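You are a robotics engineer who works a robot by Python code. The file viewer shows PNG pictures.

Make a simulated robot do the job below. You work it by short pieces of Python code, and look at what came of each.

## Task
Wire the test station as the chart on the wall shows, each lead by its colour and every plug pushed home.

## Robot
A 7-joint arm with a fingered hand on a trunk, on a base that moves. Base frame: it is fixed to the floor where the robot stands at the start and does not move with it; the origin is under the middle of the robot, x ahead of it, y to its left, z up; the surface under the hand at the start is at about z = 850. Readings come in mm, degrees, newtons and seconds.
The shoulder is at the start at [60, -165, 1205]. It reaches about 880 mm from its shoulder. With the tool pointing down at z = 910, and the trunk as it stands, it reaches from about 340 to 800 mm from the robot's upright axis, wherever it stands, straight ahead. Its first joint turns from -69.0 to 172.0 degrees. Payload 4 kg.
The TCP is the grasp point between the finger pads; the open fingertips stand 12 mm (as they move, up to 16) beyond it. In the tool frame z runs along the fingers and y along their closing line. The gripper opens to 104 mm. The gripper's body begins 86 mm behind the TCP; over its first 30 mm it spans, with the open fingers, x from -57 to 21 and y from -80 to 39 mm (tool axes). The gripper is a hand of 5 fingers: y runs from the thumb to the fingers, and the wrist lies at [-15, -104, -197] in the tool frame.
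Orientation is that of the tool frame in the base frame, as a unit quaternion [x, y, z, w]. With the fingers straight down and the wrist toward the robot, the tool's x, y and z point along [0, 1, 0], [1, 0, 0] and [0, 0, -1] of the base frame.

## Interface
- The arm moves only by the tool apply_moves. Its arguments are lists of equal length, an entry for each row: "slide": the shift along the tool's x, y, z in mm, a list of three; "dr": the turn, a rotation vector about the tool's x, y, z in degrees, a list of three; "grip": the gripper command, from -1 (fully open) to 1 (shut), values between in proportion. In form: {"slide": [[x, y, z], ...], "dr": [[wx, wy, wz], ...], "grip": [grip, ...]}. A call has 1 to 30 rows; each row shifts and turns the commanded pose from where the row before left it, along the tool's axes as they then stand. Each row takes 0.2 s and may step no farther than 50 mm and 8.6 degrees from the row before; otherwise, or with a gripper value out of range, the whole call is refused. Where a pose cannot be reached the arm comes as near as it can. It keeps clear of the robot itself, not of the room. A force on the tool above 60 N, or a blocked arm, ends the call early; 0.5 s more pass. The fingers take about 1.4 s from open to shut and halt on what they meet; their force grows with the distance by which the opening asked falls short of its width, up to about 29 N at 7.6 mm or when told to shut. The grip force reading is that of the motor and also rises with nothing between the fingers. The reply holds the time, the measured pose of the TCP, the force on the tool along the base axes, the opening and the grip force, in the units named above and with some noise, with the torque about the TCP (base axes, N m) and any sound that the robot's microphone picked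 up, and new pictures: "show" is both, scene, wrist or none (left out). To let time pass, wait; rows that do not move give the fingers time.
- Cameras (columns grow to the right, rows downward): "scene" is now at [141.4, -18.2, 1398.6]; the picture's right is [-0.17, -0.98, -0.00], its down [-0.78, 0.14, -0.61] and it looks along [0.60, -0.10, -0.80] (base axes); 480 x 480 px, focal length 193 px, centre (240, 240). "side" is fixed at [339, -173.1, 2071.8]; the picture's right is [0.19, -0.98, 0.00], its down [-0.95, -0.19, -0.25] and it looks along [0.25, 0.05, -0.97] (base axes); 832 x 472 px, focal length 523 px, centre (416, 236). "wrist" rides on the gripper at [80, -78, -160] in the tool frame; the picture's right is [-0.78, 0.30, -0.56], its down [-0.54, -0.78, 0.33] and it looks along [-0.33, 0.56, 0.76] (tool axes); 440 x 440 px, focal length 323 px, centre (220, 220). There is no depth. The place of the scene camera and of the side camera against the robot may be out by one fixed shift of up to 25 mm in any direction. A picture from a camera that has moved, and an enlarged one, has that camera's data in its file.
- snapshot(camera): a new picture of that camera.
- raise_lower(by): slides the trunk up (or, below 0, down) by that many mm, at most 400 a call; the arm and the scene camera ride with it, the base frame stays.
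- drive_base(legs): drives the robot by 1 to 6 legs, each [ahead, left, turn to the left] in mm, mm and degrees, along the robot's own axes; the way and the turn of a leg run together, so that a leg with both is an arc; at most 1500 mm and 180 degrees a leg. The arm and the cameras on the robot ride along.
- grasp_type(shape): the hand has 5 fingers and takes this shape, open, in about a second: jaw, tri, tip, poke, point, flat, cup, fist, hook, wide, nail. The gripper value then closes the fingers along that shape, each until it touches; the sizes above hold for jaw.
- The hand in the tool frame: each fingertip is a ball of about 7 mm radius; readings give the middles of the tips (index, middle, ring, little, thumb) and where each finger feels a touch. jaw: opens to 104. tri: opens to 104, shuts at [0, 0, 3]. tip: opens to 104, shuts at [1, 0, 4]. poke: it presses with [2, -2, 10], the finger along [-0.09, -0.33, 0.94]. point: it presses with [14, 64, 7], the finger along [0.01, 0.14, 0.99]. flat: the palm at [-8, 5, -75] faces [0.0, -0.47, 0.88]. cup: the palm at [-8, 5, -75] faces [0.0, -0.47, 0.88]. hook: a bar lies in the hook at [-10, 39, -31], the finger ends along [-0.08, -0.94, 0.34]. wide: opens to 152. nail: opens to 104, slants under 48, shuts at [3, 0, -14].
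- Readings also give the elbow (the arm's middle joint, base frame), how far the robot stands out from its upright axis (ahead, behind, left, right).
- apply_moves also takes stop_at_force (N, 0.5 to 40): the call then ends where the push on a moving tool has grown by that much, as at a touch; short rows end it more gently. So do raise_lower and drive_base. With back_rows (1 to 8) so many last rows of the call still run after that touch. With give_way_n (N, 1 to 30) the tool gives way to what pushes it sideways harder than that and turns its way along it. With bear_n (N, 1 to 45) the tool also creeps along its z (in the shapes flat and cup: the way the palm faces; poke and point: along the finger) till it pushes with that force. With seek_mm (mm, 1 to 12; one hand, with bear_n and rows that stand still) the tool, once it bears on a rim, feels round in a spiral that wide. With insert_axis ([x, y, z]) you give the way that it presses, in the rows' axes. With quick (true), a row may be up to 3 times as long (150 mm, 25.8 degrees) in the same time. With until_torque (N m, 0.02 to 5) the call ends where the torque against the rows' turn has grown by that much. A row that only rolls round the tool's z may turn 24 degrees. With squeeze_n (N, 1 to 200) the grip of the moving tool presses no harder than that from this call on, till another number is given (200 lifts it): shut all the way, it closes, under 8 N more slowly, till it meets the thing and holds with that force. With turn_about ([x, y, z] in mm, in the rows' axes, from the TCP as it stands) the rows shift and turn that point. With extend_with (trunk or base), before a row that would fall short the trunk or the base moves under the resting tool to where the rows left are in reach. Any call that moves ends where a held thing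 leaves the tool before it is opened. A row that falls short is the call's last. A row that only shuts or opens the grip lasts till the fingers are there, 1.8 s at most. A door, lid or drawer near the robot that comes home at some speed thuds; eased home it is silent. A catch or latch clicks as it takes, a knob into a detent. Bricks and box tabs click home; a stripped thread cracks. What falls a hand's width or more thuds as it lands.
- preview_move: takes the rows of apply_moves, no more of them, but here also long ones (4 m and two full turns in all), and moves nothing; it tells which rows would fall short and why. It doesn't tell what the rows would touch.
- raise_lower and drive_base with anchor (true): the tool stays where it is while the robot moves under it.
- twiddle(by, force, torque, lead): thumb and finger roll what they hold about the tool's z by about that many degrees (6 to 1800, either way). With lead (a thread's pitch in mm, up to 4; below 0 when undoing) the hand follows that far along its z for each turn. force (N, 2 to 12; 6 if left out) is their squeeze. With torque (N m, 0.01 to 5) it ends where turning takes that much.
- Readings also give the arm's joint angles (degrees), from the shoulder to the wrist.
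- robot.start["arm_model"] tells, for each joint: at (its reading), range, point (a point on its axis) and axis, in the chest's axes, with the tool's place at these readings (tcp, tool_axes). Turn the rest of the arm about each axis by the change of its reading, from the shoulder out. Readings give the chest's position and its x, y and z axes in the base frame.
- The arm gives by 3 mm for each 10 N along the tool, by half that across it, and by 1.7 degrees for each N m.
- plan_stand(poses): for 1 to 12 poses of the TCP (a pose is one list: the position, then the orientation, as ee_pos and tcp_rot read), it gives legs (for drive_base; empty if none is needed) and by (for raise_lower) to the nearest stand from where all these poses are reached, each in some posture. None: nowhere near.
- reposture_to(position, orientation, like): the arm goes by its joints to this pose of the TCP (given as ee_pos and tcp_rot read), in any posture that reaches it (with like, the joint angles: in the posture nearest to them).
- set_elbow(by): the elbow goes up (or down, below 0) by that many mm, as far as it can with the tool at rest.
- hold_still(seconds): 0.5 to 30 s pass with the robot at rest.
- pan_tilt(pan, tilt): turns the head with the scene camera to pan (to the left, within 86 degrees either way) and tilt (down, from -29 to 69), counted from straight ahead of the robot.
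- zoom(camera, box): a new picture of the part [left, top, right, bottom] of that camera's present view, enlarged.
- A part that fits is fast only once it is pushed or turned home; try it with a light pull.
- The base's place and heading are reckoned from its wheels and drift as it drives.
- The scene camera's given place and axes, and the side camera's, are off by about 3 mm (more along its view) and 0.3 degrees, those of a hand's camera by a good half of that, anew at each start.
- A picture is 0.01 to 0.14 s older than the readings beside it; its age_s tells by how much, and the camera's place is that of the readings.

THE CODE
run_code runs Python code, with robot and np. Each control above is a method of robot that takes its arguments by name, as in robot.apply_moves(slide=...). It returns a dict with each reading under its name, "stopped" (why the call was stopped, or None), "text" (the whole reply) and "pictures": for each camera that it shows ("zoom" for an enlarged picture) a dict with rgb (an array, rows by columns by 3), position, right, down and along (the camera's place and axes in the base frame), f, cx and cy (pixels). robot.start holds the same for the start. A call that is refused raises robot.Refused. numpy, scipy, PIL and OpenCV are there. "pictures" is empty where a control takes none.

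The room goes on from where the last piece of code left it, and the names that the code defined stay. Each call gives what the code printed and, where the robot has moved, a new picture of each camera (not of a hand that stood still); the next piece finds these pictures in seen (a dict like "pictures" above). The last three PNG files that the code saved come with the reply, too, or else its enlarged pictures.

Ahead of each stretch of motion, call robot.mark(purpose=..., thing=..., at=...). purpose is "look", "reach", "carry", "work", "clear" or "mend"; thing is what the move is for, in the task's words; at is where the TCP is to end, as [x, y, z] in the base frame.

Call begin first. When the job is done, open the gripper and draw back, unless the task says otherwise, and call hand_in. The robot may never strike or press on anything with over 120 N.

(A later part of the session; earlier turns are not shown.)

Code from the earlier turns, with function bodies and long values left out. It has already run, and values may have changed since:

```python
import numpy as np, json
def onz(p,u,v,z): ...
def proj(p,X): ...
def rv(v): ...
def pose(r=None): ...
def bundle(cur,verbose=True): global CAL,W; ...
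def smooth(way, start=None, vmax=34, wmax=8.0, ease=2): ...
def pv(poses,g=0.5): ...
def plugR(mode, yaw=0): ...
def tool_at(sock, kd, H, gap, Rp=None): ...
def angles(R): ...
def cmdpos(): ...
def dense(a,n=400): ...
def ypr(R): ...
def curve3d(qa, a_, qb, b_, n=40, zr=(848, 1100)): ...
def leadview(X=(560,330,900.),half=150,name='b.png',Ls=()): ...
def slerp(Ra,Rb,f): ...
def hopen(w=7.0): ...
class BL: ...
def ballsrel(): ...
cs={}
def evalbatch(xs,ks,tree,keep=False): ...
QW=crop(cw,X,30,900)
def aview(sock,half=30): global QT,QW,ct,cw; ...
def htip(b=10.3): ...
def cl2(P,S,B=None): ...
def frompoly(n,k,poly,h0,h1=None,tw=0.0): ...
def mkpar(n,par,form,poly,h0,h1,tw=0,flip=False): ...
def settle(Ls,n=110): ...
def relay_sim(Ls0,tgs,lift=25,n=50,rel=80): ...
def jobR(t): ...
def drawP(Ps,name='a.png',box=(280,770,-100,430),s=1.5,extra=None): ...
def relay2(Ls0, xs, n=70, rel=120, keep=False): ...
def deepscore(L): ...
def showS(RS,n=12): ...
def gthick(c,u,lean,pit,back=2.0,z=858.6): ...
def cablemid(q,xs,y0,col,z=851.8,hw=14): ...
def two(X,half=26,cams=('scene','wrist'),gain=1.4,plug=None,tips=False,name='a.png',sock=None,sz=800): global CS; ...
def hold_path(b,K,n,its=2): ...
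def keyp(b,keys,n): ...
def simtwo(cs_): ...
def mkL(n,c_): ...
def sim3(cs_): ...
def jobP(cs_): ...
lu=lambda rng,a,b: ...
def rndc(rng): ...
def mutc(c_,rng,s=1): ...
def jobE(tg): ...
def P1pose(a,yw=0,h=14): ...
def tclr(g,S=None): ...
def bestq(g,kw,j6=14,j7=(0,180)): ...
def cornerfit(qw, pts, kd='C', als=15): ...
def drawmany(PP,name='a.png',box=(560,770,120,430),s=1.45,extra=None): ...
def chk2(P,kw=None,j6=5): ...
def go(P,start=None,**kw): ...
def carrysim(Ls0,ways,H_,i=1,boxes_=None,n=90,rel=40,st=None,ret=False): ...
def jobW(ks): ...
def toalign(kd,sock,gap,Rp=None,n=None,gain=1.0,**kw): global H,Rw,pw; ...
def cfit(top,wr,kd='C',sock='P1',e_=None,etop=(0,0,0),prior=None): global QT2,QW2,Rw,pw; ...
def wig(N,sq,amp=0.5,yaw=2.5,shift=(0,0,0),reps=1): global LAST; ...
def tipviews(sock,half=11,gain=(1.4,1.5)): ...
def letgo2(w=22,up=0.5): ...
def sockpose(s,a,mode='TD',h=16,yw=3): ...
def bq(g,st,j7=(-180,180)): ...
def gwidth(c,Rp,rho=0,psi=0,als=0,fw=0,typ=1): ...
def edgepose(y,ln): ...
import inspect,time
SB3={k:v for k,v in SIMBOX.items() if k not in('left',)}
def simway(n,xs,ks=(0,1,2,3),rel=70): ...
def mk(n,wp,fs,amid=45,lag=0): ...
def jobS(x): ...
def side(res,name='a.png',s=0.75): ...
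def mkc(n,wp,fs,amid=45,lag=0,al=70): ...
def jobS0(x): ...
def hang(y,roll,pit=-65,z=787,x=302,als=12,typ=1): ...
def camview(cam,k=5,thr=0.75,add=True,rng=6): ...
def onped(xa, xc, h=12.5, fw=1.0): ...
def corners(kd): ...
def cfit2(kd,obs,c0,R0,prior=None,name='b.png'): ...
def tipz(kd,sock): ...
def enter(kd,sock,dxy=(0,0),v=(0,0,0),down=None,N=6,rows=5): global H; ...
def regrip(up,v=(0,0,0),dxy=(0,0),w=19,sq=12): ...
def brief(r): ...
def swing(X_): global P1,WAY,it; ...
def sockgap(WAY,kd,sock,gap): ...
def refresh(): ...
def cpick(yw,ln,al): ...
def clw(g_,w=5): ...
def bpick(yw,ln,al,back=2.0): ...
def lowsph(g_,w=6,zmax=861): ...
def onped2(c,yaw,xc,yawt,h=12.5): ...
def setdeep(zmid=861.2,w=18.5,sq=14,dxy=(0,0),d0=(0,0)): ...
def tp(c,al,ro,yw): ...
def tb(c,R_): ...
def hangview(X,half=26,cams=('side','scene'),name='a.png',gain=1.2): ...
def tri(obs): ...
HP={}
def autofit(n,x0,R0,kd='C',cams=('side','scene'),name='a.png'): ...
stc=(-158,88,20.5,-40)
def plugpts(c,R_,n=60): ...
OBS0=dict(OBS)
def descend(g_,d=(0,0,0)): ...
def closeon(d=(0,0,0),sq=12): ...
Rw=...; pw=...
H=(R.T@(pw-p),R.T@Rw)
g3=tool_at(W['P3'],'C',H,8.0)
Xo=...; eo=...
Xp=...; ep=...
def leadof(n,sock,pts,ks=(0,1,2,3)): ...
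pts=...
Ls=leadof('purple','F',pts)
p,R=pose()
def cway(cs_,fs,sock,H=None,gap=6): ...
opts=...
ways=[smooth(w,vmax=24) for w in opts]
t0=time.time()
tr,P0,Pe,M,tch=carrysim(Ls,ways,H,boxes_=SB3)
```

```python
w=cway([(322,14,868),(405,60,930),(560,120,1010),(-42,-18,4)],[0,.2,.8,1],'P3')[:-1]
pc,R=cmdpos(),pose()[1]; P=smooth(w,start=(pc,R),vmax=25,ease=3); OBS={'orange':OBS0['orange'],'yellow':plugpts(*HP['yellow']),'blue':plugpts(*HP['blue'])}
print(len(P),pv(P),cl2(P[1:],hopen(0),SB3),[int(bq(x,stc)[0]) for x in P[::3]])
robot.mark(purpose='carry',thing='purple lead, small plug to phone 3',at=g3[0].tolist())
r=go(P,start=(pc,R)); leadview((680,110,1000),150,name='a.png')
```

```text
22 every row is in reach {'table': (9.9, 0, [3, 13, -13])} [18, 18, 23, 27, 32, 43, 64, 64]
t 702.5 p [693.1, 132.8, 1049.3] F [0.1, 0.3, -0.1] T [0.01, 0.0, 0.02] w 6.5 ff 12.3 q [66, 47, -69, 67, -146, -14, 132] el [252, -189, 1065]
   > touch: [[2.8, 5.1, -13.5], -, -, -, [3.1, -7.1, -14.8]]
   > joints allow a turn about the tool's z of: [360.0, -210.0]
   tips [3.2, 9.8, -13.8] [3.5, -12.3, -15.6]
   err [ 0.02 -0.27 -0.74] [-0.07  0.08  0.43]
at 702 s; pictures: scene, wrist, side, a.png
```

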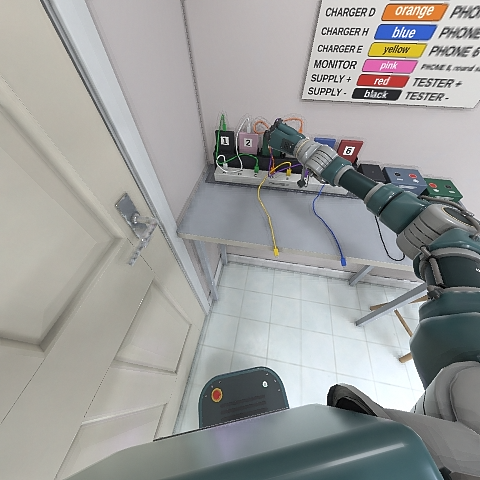

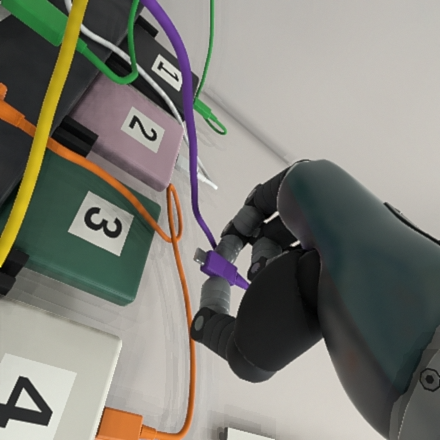

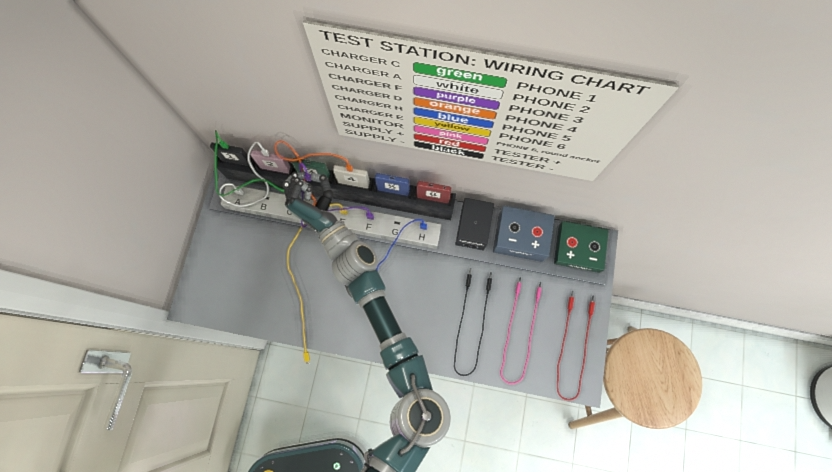

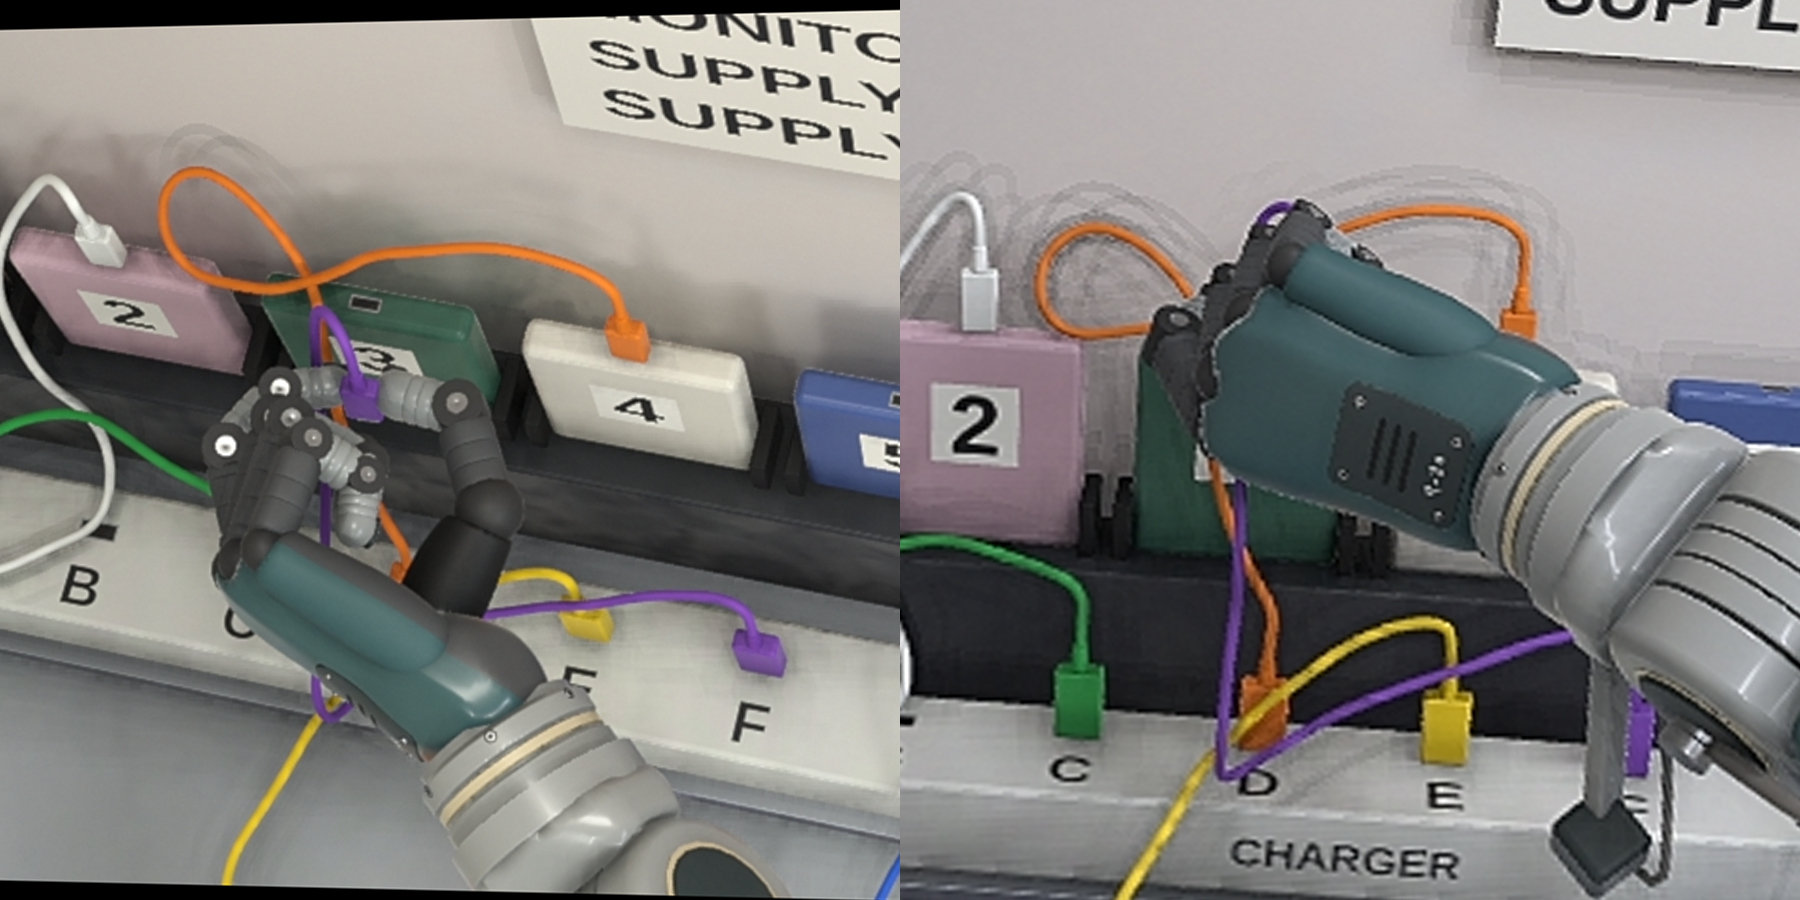

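```python
w=cway([(-22,-28,0),(-2,-27,0),(-1,0,0),(-2,30,0),(-1,12,1)],[1]*5,'P3',gap=6.5)
pc,R=cmdpos(),pose()[1]; P=smooth(w,start=(pc,R),vmax=11,ease=2)
B3=dict(SB3); B3['p4']=(W['P4']+[-3.5,-6,0],W['P4']+[3.5,6,31]); B3['p2']=(W['P2']+[-3.5,-6,0],W['P2']+[3.5,6,31]); OBS={}
print(len(P),pv(P),cl2(P,hopen(-2),B3))
r=go(P,start=(pc,R),stop_at_force=4.0); leadview((700,140,1020),110,name='b.png'); aview('P3',30)
```

```text
14 every row is in reach {'ph3': (10.8, 13, [3, -39, -34]), 'ph4': (11.0, 5, [3, -39, -34]), 'p4': (10.8, 4, [3, -39, -34])}
t 708.7 p [734.2, 151.4, 1046.6] F [0.5, -0.1, 0.2] T [-0.03, 0.0, 0.0] w 6.5 ff 11.7 q [75, 39, -83, 51, -139, -22, 133] el [276, -138, 1091]
   > touch: [[2.9, 5.4, -13.7], -, -, -, [2.4, -6.3, -15.0]]
   > joints allow a turn about the tool's z of: [110.0, -60.0]
   tips [3.2, 9.8, -13.8] [3.5, -12.3, -15.6]
   err [-0.88  0.33  0.06] [0.03 0.04 0.02]
at 709 s; pictures: scene, wrist, side, b.png, a.png
```

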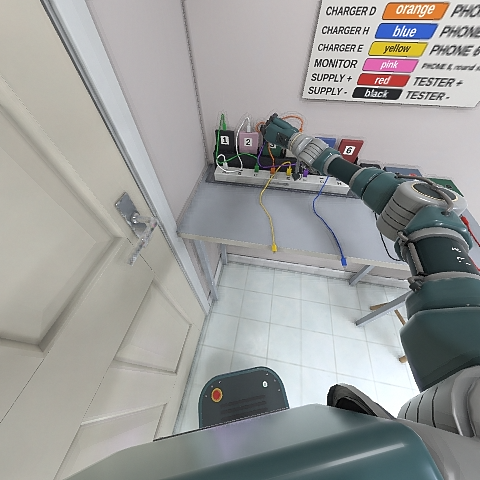

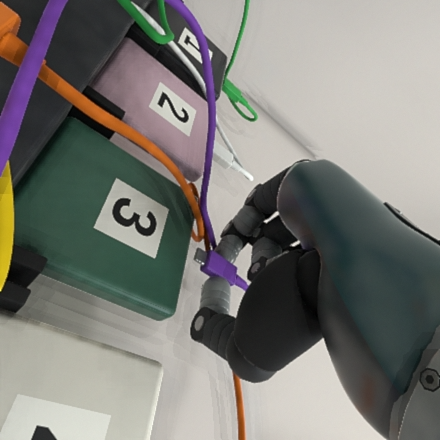

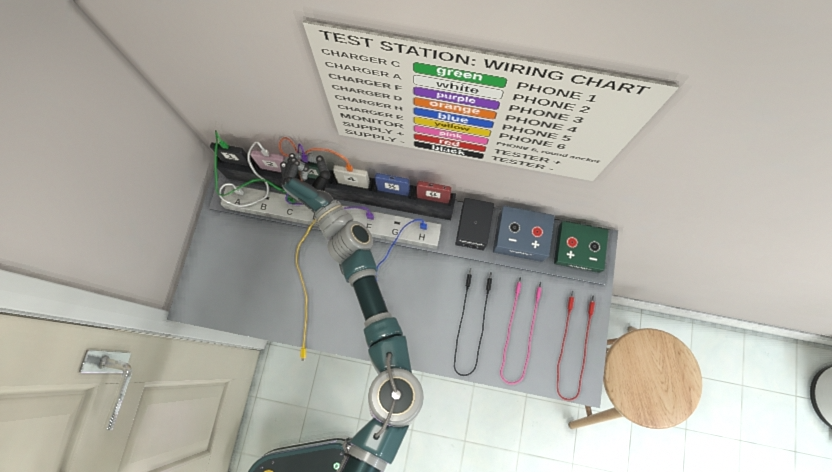

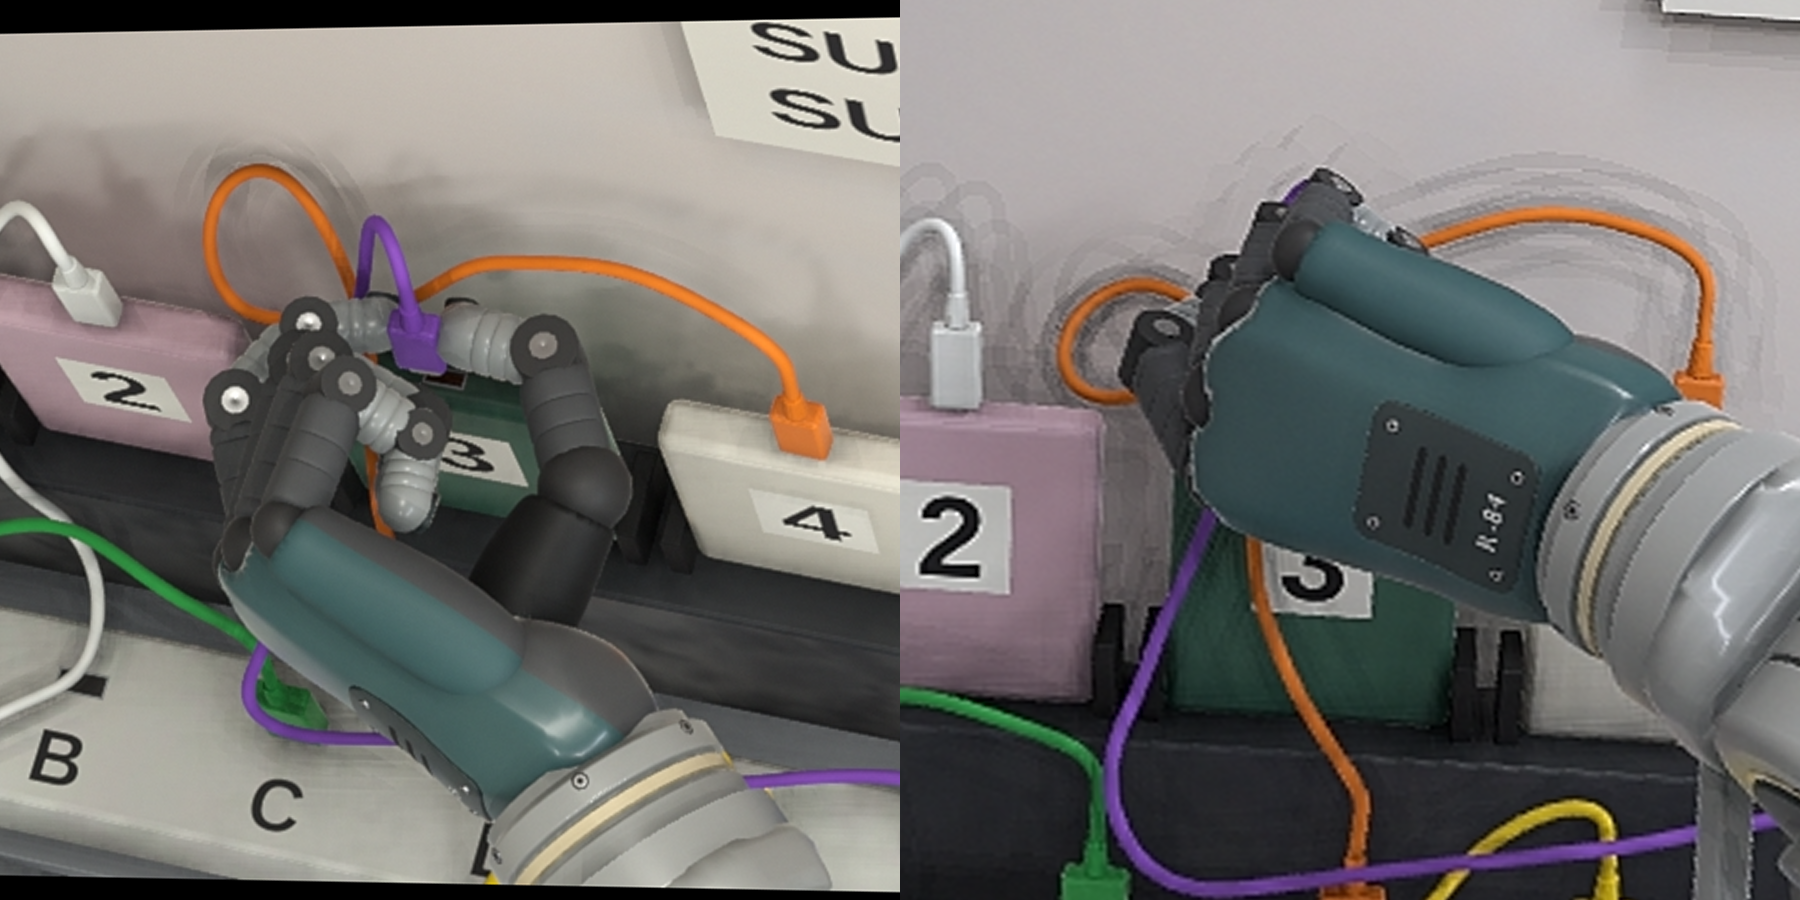

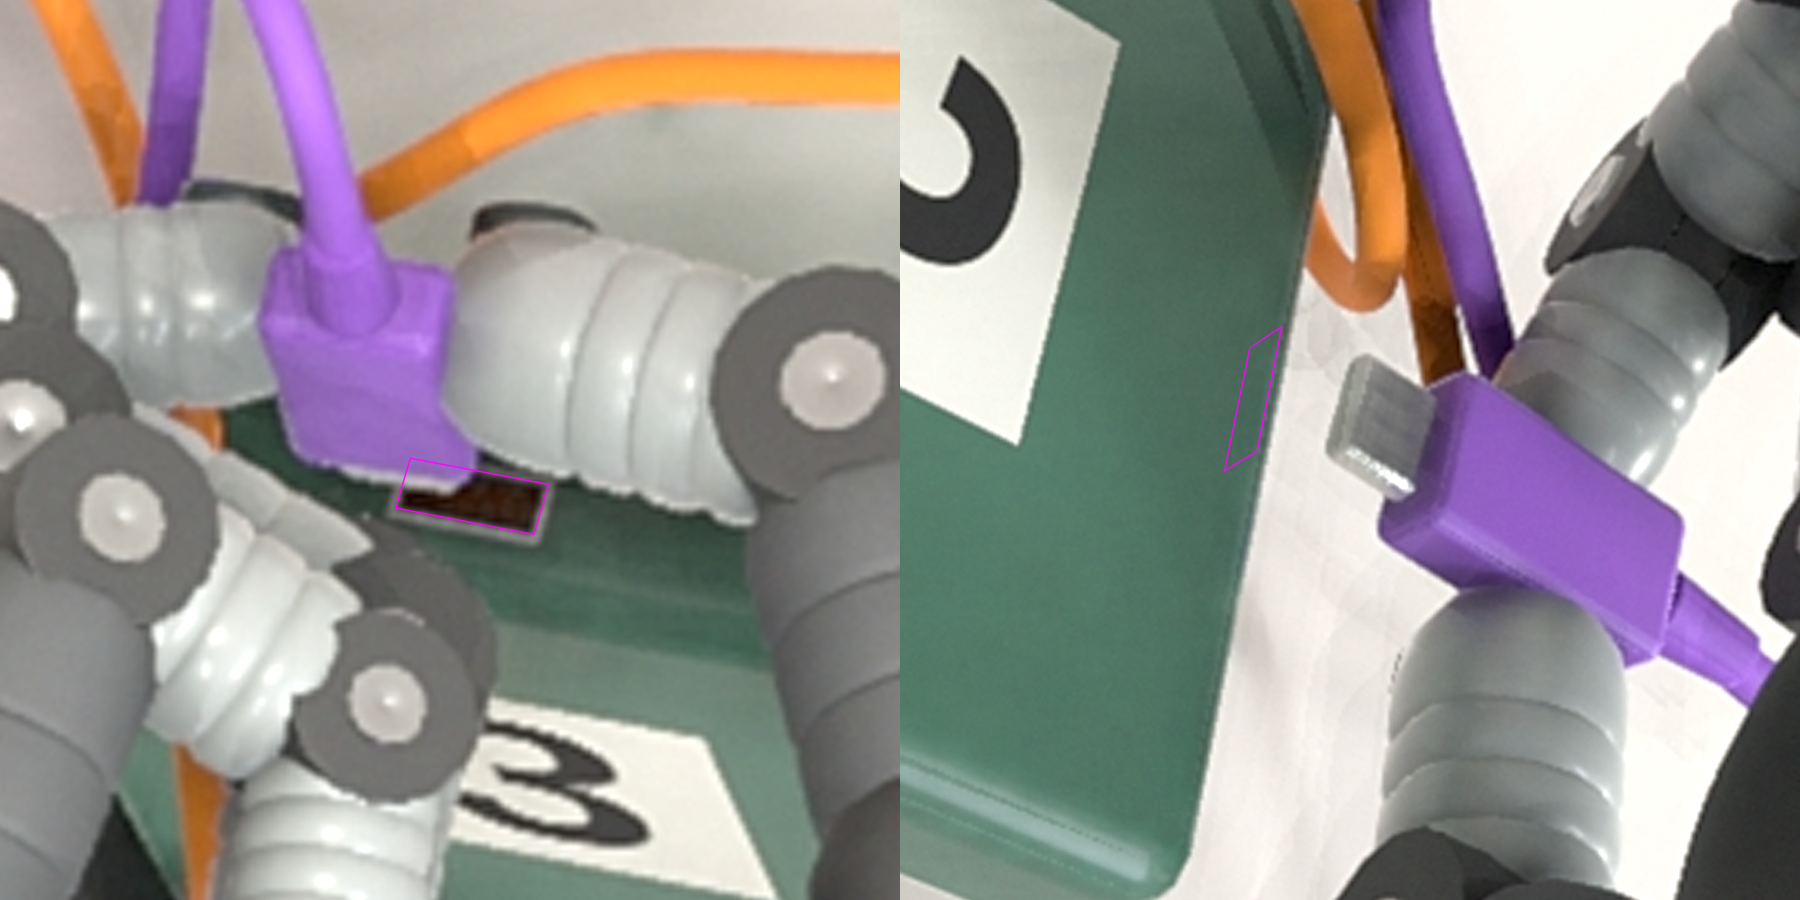

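```python
def phedge(sock):
    Y=W[sock]; print('edge px',proj(QW,np.array([Y+[-5.2,y,0] for y in (-30,0,30)])).round())
phedge('P3'); e=np.zeros(3)
cfit(dict(rlb=(277,250),rrb=(449,270),rrf=(435,338),rlf=(264,315),flf=(293,455),frf=(466,483),trf=(452,494),tlf=(345,476)),dict(flf=(574,374),frf=(538,505),frb=(481,530),rlf=(782,519),rrf=(760,646),tlf=(468,357),trf=(443,446)),'C','P3')
```

```text
edge px [[318. 793.]
 [400. 369.]
 [468.  17.]]
fit [252.84  29.73  83.31  -3.82  -1.58  20.42] res [ 402.9  961.6  388.6  935.6  378.7  919.7  392.6  946.8  427.   997.3  412.7  969.   428.4  995.5  435.4 1014.   -61.6  257.4  -57.6  -46.5  106.7  -60.4
    0.3  612.7   -0.2   -0.4   -0.1  176.1    4.3   -0.2]
tip-sock [-160.06 -114.25  -93.14] tilt [-41.7   60.8    6.18] in tool [  96.04  -88.9  -186.32]
at 709 s; pictures: a.png
```

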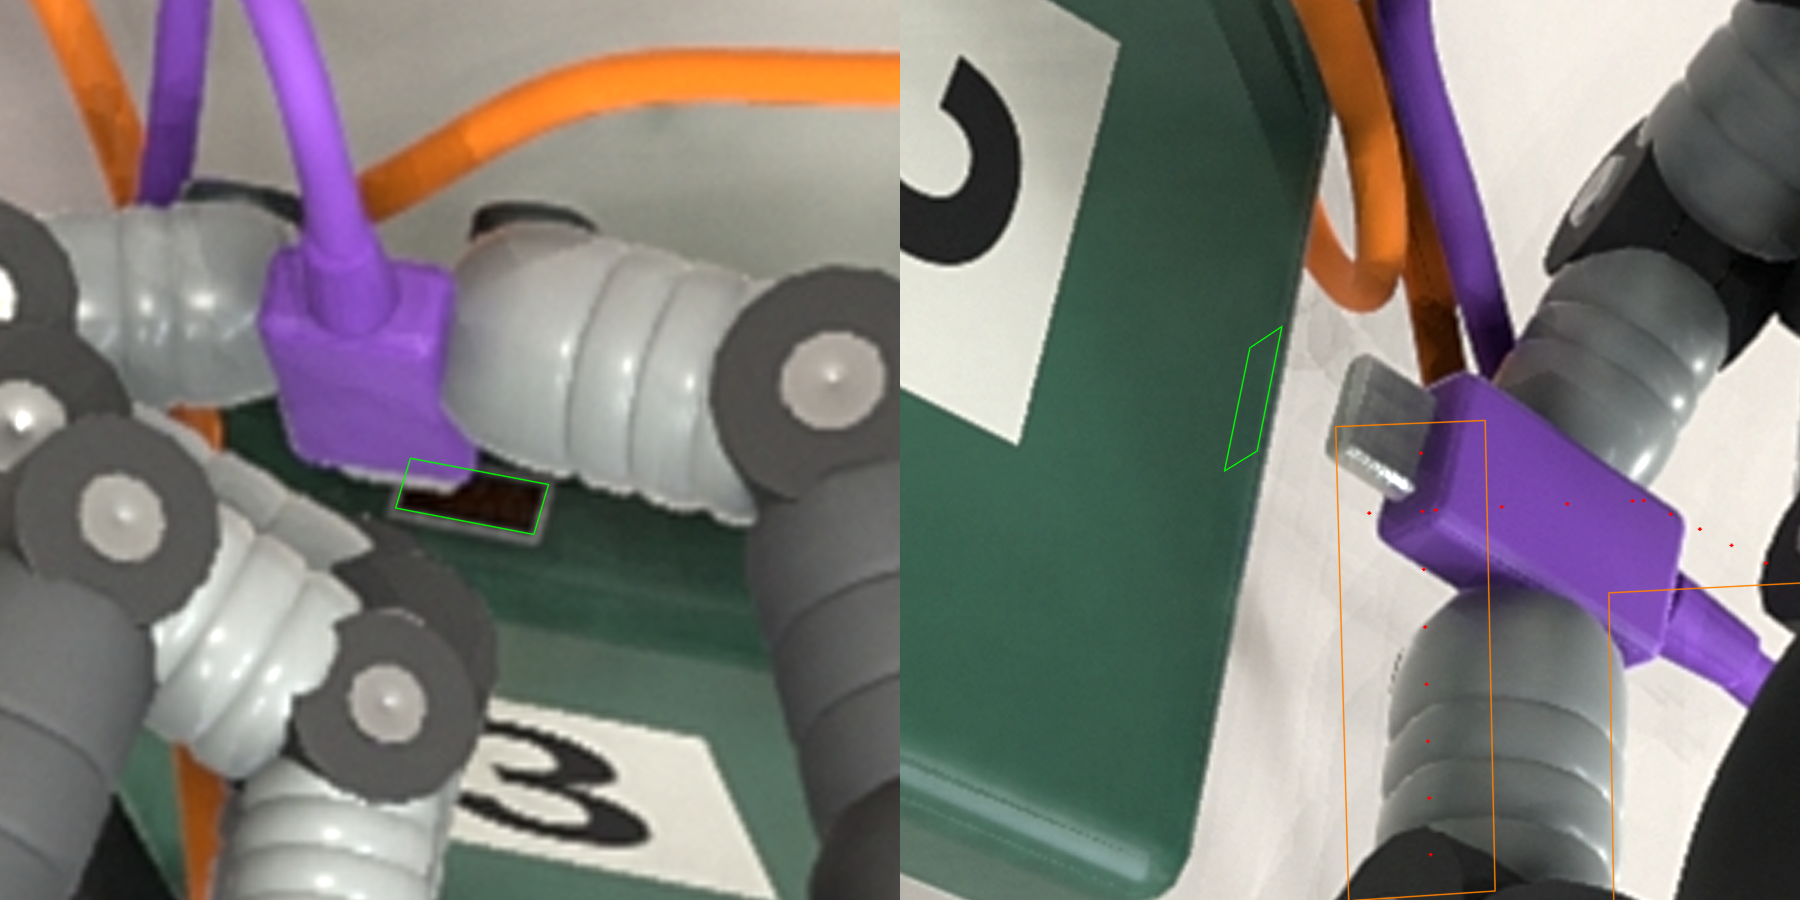

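```python
def upd():
    global pw,Rw
    p,R=pose(); pw,Rw=p+R@H[0],R@H[1]
upd()
cfit(dict(rlb=(277,250),rrb=(449,270),rrf=(435,338),rlf=(264,315),flf=(293,455),frf=(466,483),trf=(452,494),tlf=(345,476)),dict(flf=(574,374),frf=(538,505),frb=(481,530),rlf=(782,519),rrf=(760,646),tlf=(468,357),trf=(443,446)),'C','P3')
```

```text
fit [0.42 1.55 0.01 3.09 3.36 3.13] res [ 2.7 -5.8  0.6 -3.9 -1.9  1.5 -0.2  0.5  3.8  0.5  0.5 -0.2  2.2 -1.1  2.1 -0.7 -0.4 -2.7  0.2 -0.3 -0.9 -0.6  1.3 -1.6  0.1  1.2  3.  -2.1  3.1 -1.4]
tip-sock [-1.51  2.78  6.63] tilt [3.12 3.4  3.15] in tool [  5.78  -0.02 -15.34]
at 709 s; pictures: a.png
```

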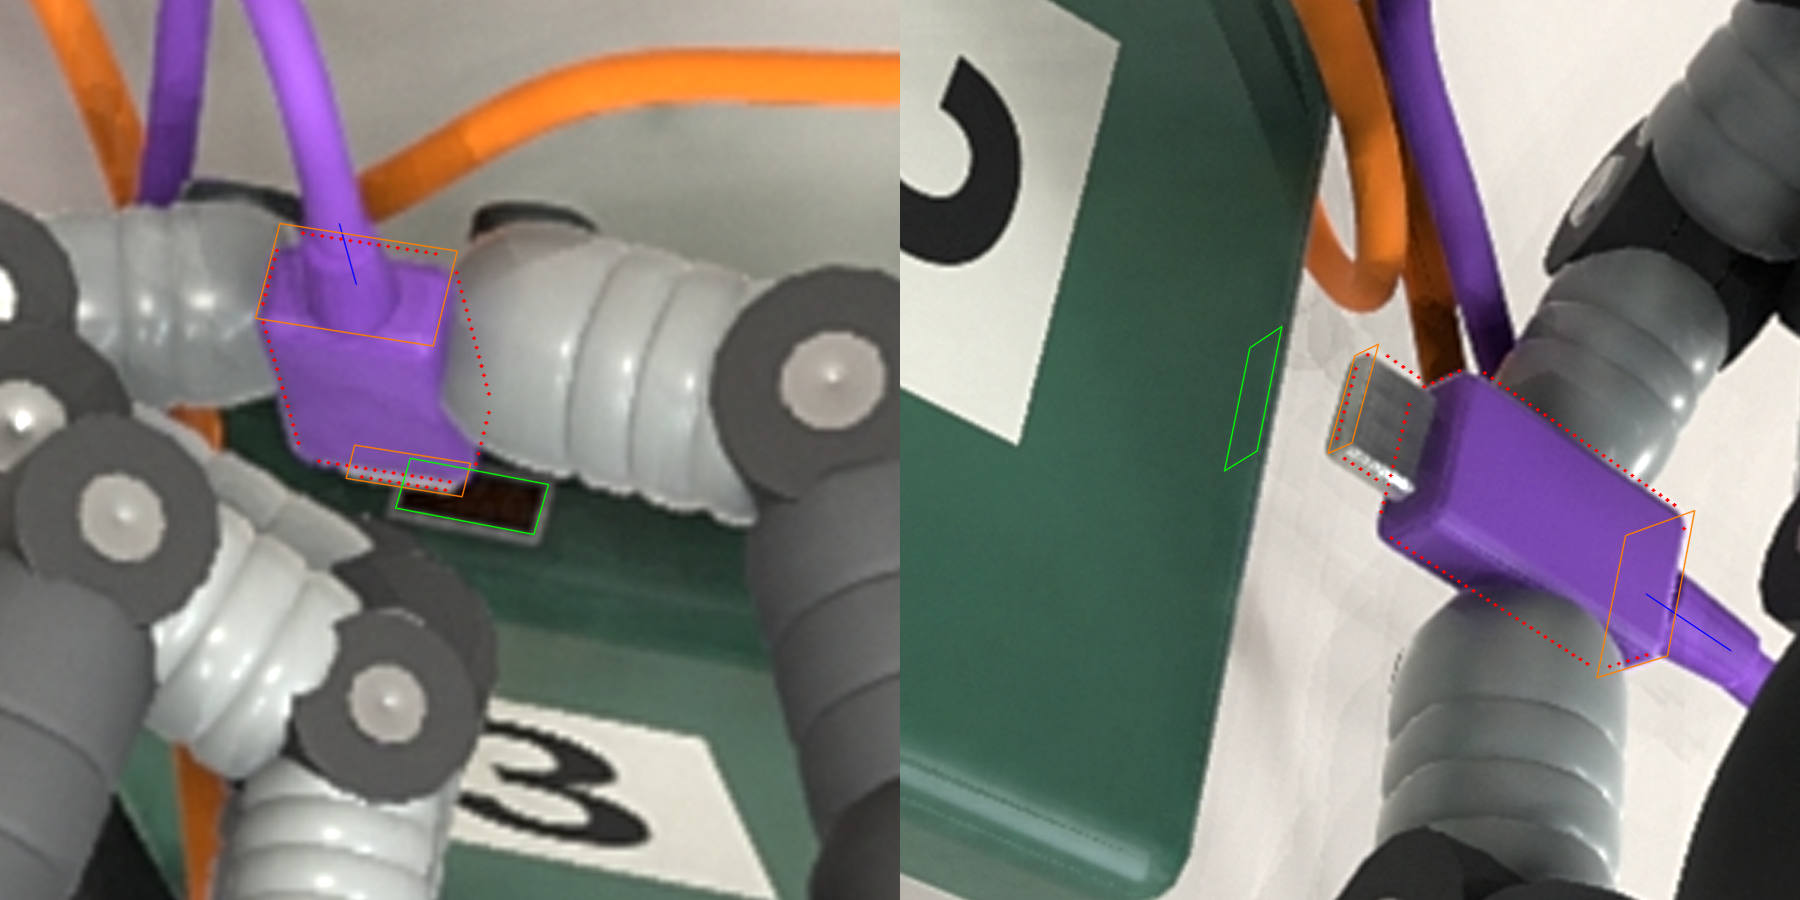

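```python
robot.mark(purpose='work',thing='purple small plug into phone 3',at=(pose()[0]-[0,0,13]).tolist())
toalign('C','P3',2.0,Rp=rv(np.radians([0.5,1.3,0.3]))@plugR('')); aview('P3',20)
```

```text
t 709.5 p [735.7, 148.3, 1042.8] F [-0.7, -0.2, 0.3] T [-0.01, -0.01, -0.01] w 6.5 ff 12.2 q [72, 39, -78, 53, -138, -18, 125] el [275, -140, 1081]
   > touch: [[2.9, 5.2, -12.7], -, -, -, [3.1, -6.9, -15.2]]
   > joints allow a turn about the tool's z of: [80.0, -200.0]
   tips [3.2, 9.8, -13.8] [3.5, -12.3, -15.6]
   err [-0.08 -0.06  0.28] [ 0.01  0.14 -0.3 ]
tip-sock [ 0.75 -0.6   2.37] tilt [0.51 1.44 0.  ] in tool [  5.78  -0.02 -15.34]
at 710 s; pictures: scene, wrist, side, a.png
```

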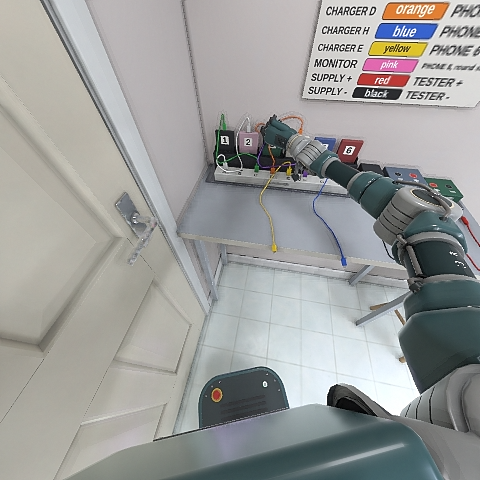

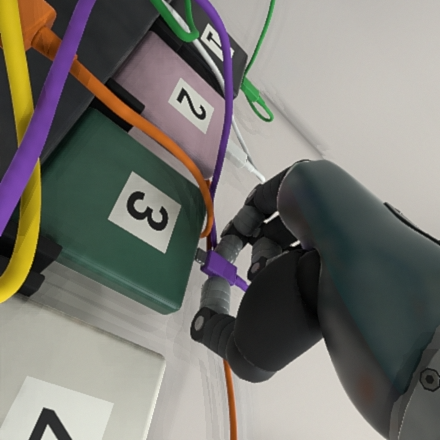

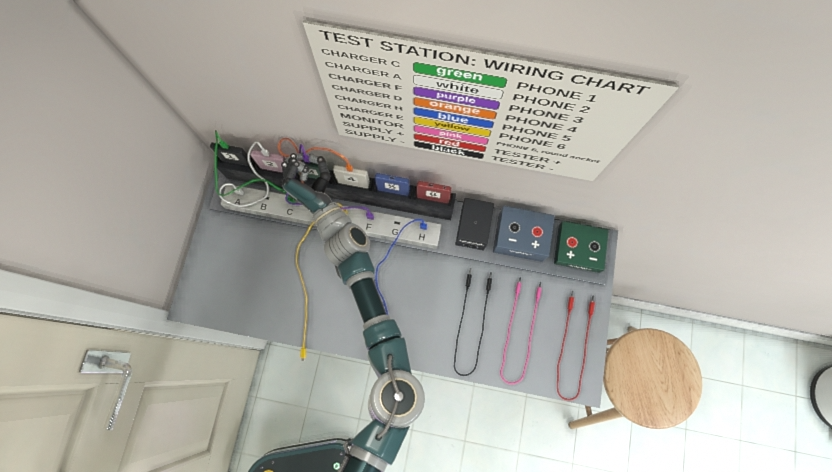

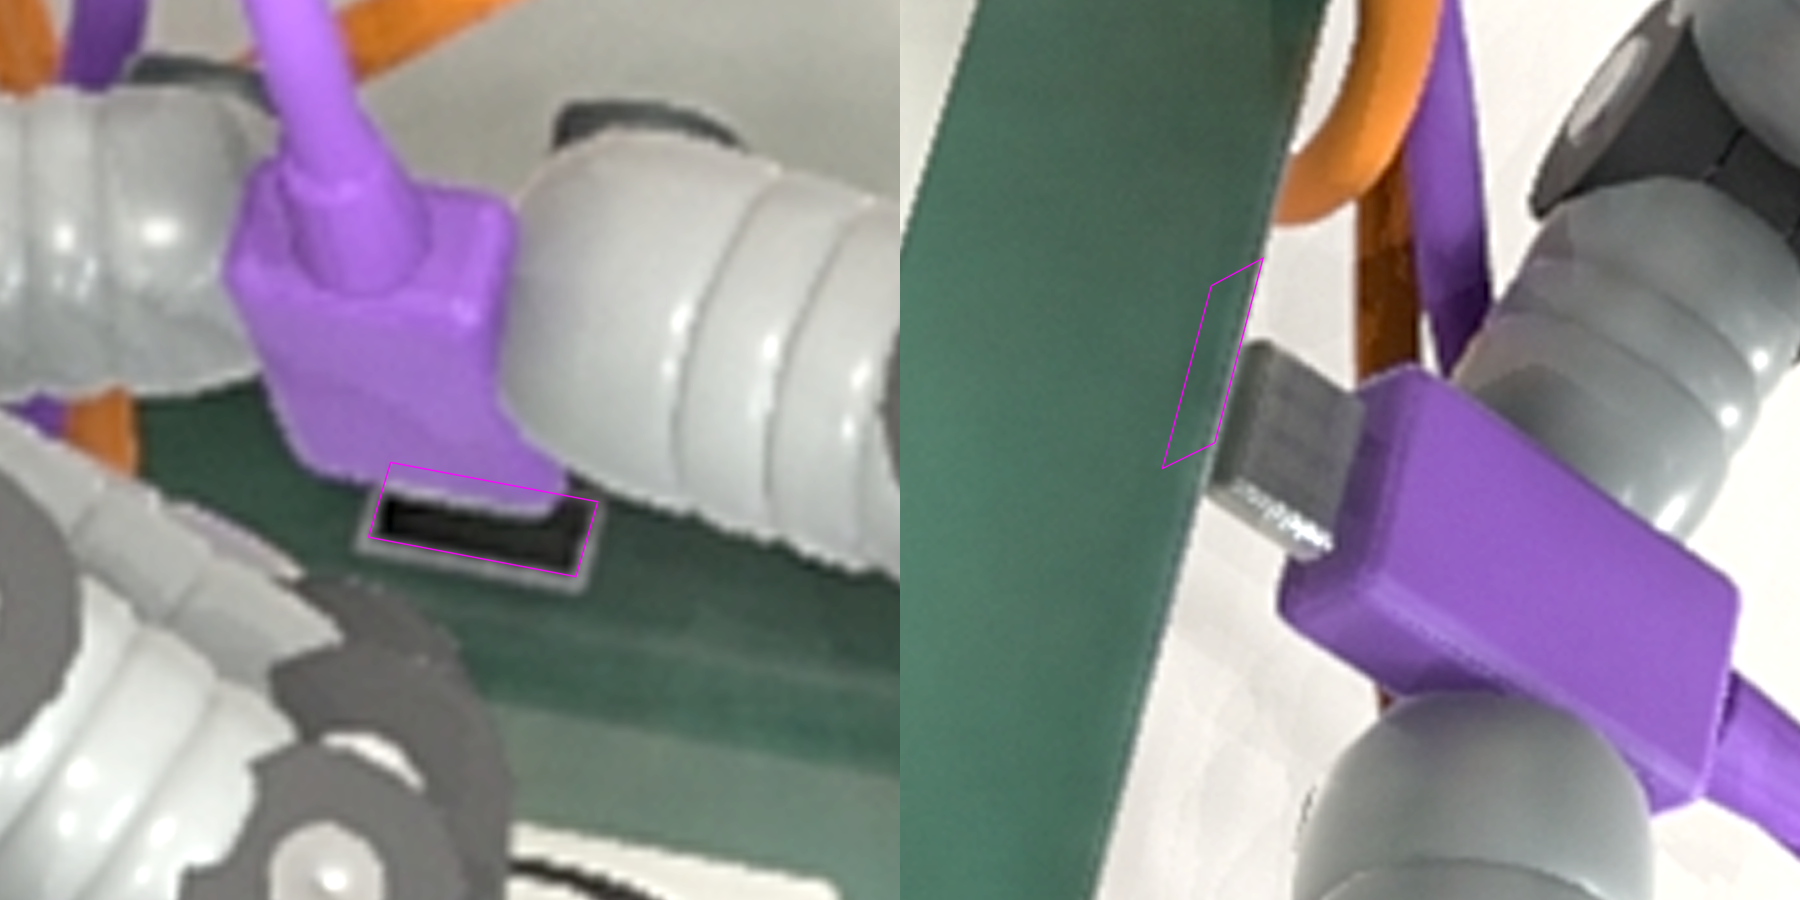

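```python
cfit(dict(rrb=(511,200),rrf=(492,316),rlf=(229,273),flf=(302,465),frf=(561,507)),dict(flf=(520,370),frf=(470,572),frb=(382,602),rlf=(837,591),rrf=(800,789),tlf=(368,345),trf=(330,478),trb=(309,490)),'C','P3',prior=[3,3,3,3,3,3])
```

```text
fit [-0.03 -0.14  0.11 -0.05 -1.    0.52] res [ 4.6 -3.8 -1.4  0.2  5.1 -0.3  9.8 -0.6  3.4  0.1 -0.2 -3.2 -0.8 -0.5 -1.4  1.9  3.3 -2.9  2.7 -0.3  1.8 -2.2  1.9 -0.2 -0.1 -0.1 -0.  -0.   0.  -0.  -0.3
  0.2]
tip-sock [ 1.02 -0.76  2.47] tilt [0.46 0.45 0.53] in tool [  5.66  -0.14 -15.37]
at 710 s; pictures: a.png
```

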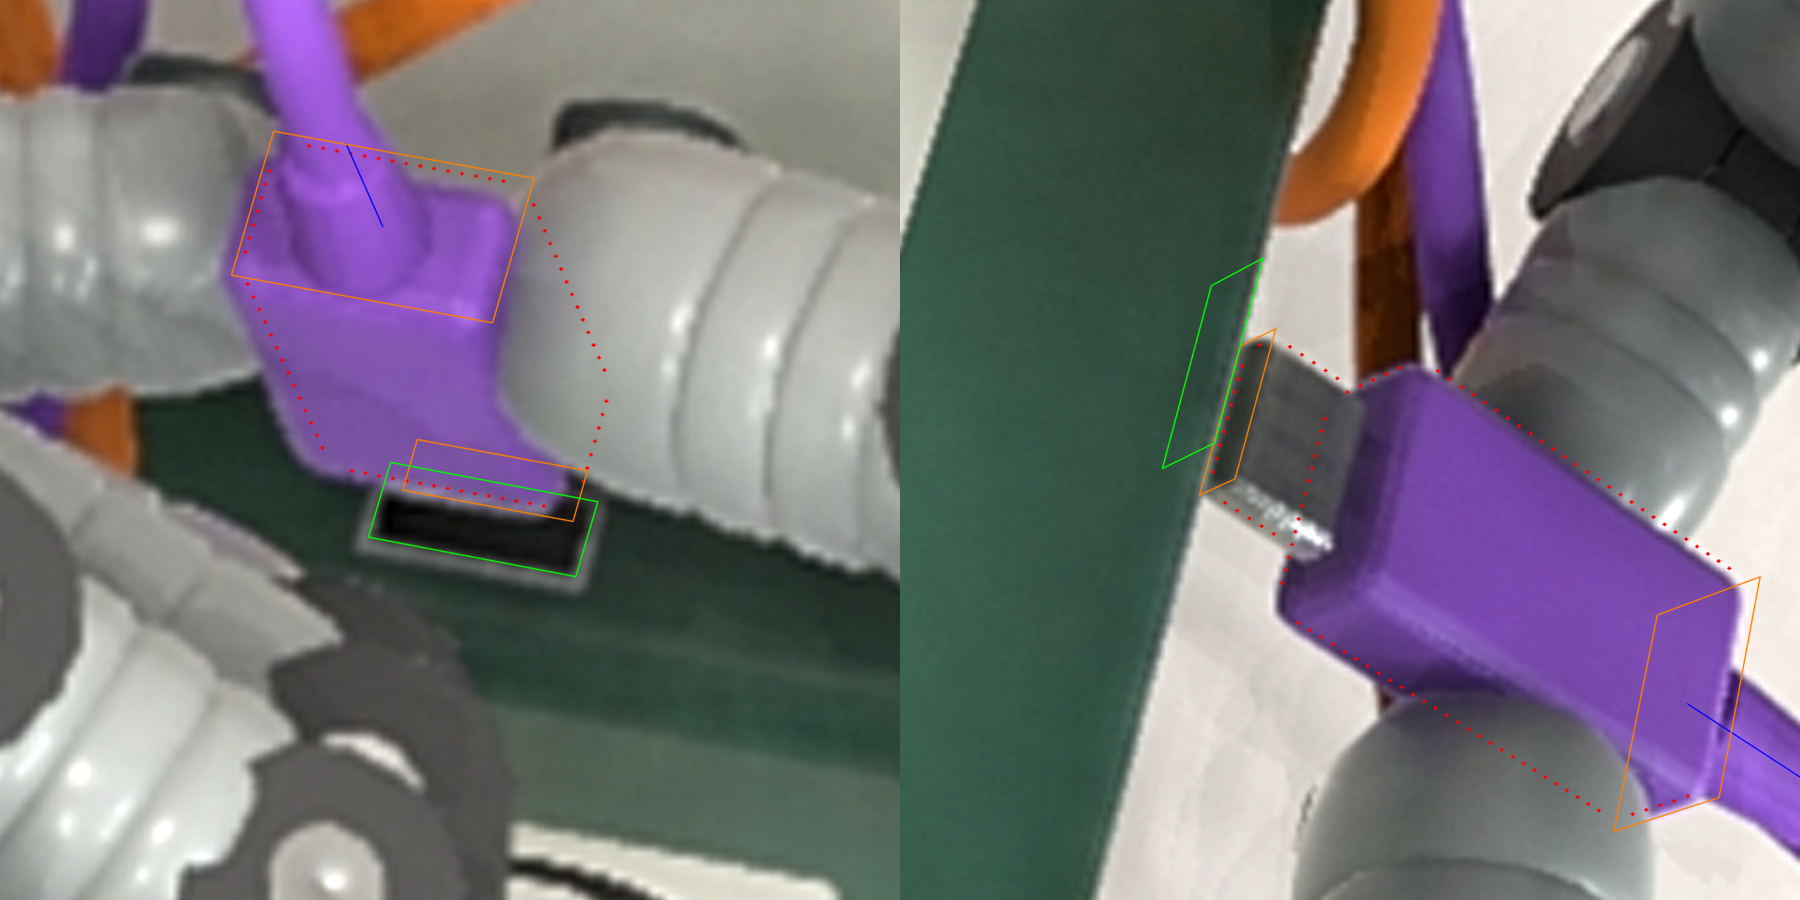

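```python
r=enter('C','P3',dxy=(-0.65,0.2),N=6); aview('P3',20)
```

```text
t 710.7 p [735.1, 148.0, 1038.5] F [0.1, 0.7, 3.2] T [0.0, 0.04, 0.02] w 6.5 ff 12.2 q [72, 39, -78, 53, -138, -18, 125] el [275, -140, 1077]
   > touch: [[2.7, 4.8, -13.9], -, -, -, [3.3, -7.3, -15.1]]
   > joints allow a turn about the tool's z of: [80.0, -200.0]
   tips [3.2, 9.8, -13.8] [2.3, -12.4, -16.2]
   err [-0.2  -0.58  1.21] [0.16 0.01 0.01]
tip [ 0.42 -0.99 -1.83]
t 711.9 p [735.6, 148.7, 1037.3] F [-0.3, -0.4, 5.0] T [0.0, 0.08, -0.02] w 6.4 ff 11.9 q [72, 38, -78, 52, -138, -19, 125] el [274, -134, 1077]
   > mean force: [0.37, 0.14, 4.31]
   > touch: [[2.9, 5.1, -14.0], -, -, -, [1.7, -6.2, -15.2]]
   > joints allow a turn about the tool's z of: [80.0, -190.0]
   tips [3.2, 9.8, -13.8] [2.3, -12.4, -16.2]
tip [ 0.92 -0.29 -3.03]
at 712 s; pictures: scene, wrist, side, a.png
```

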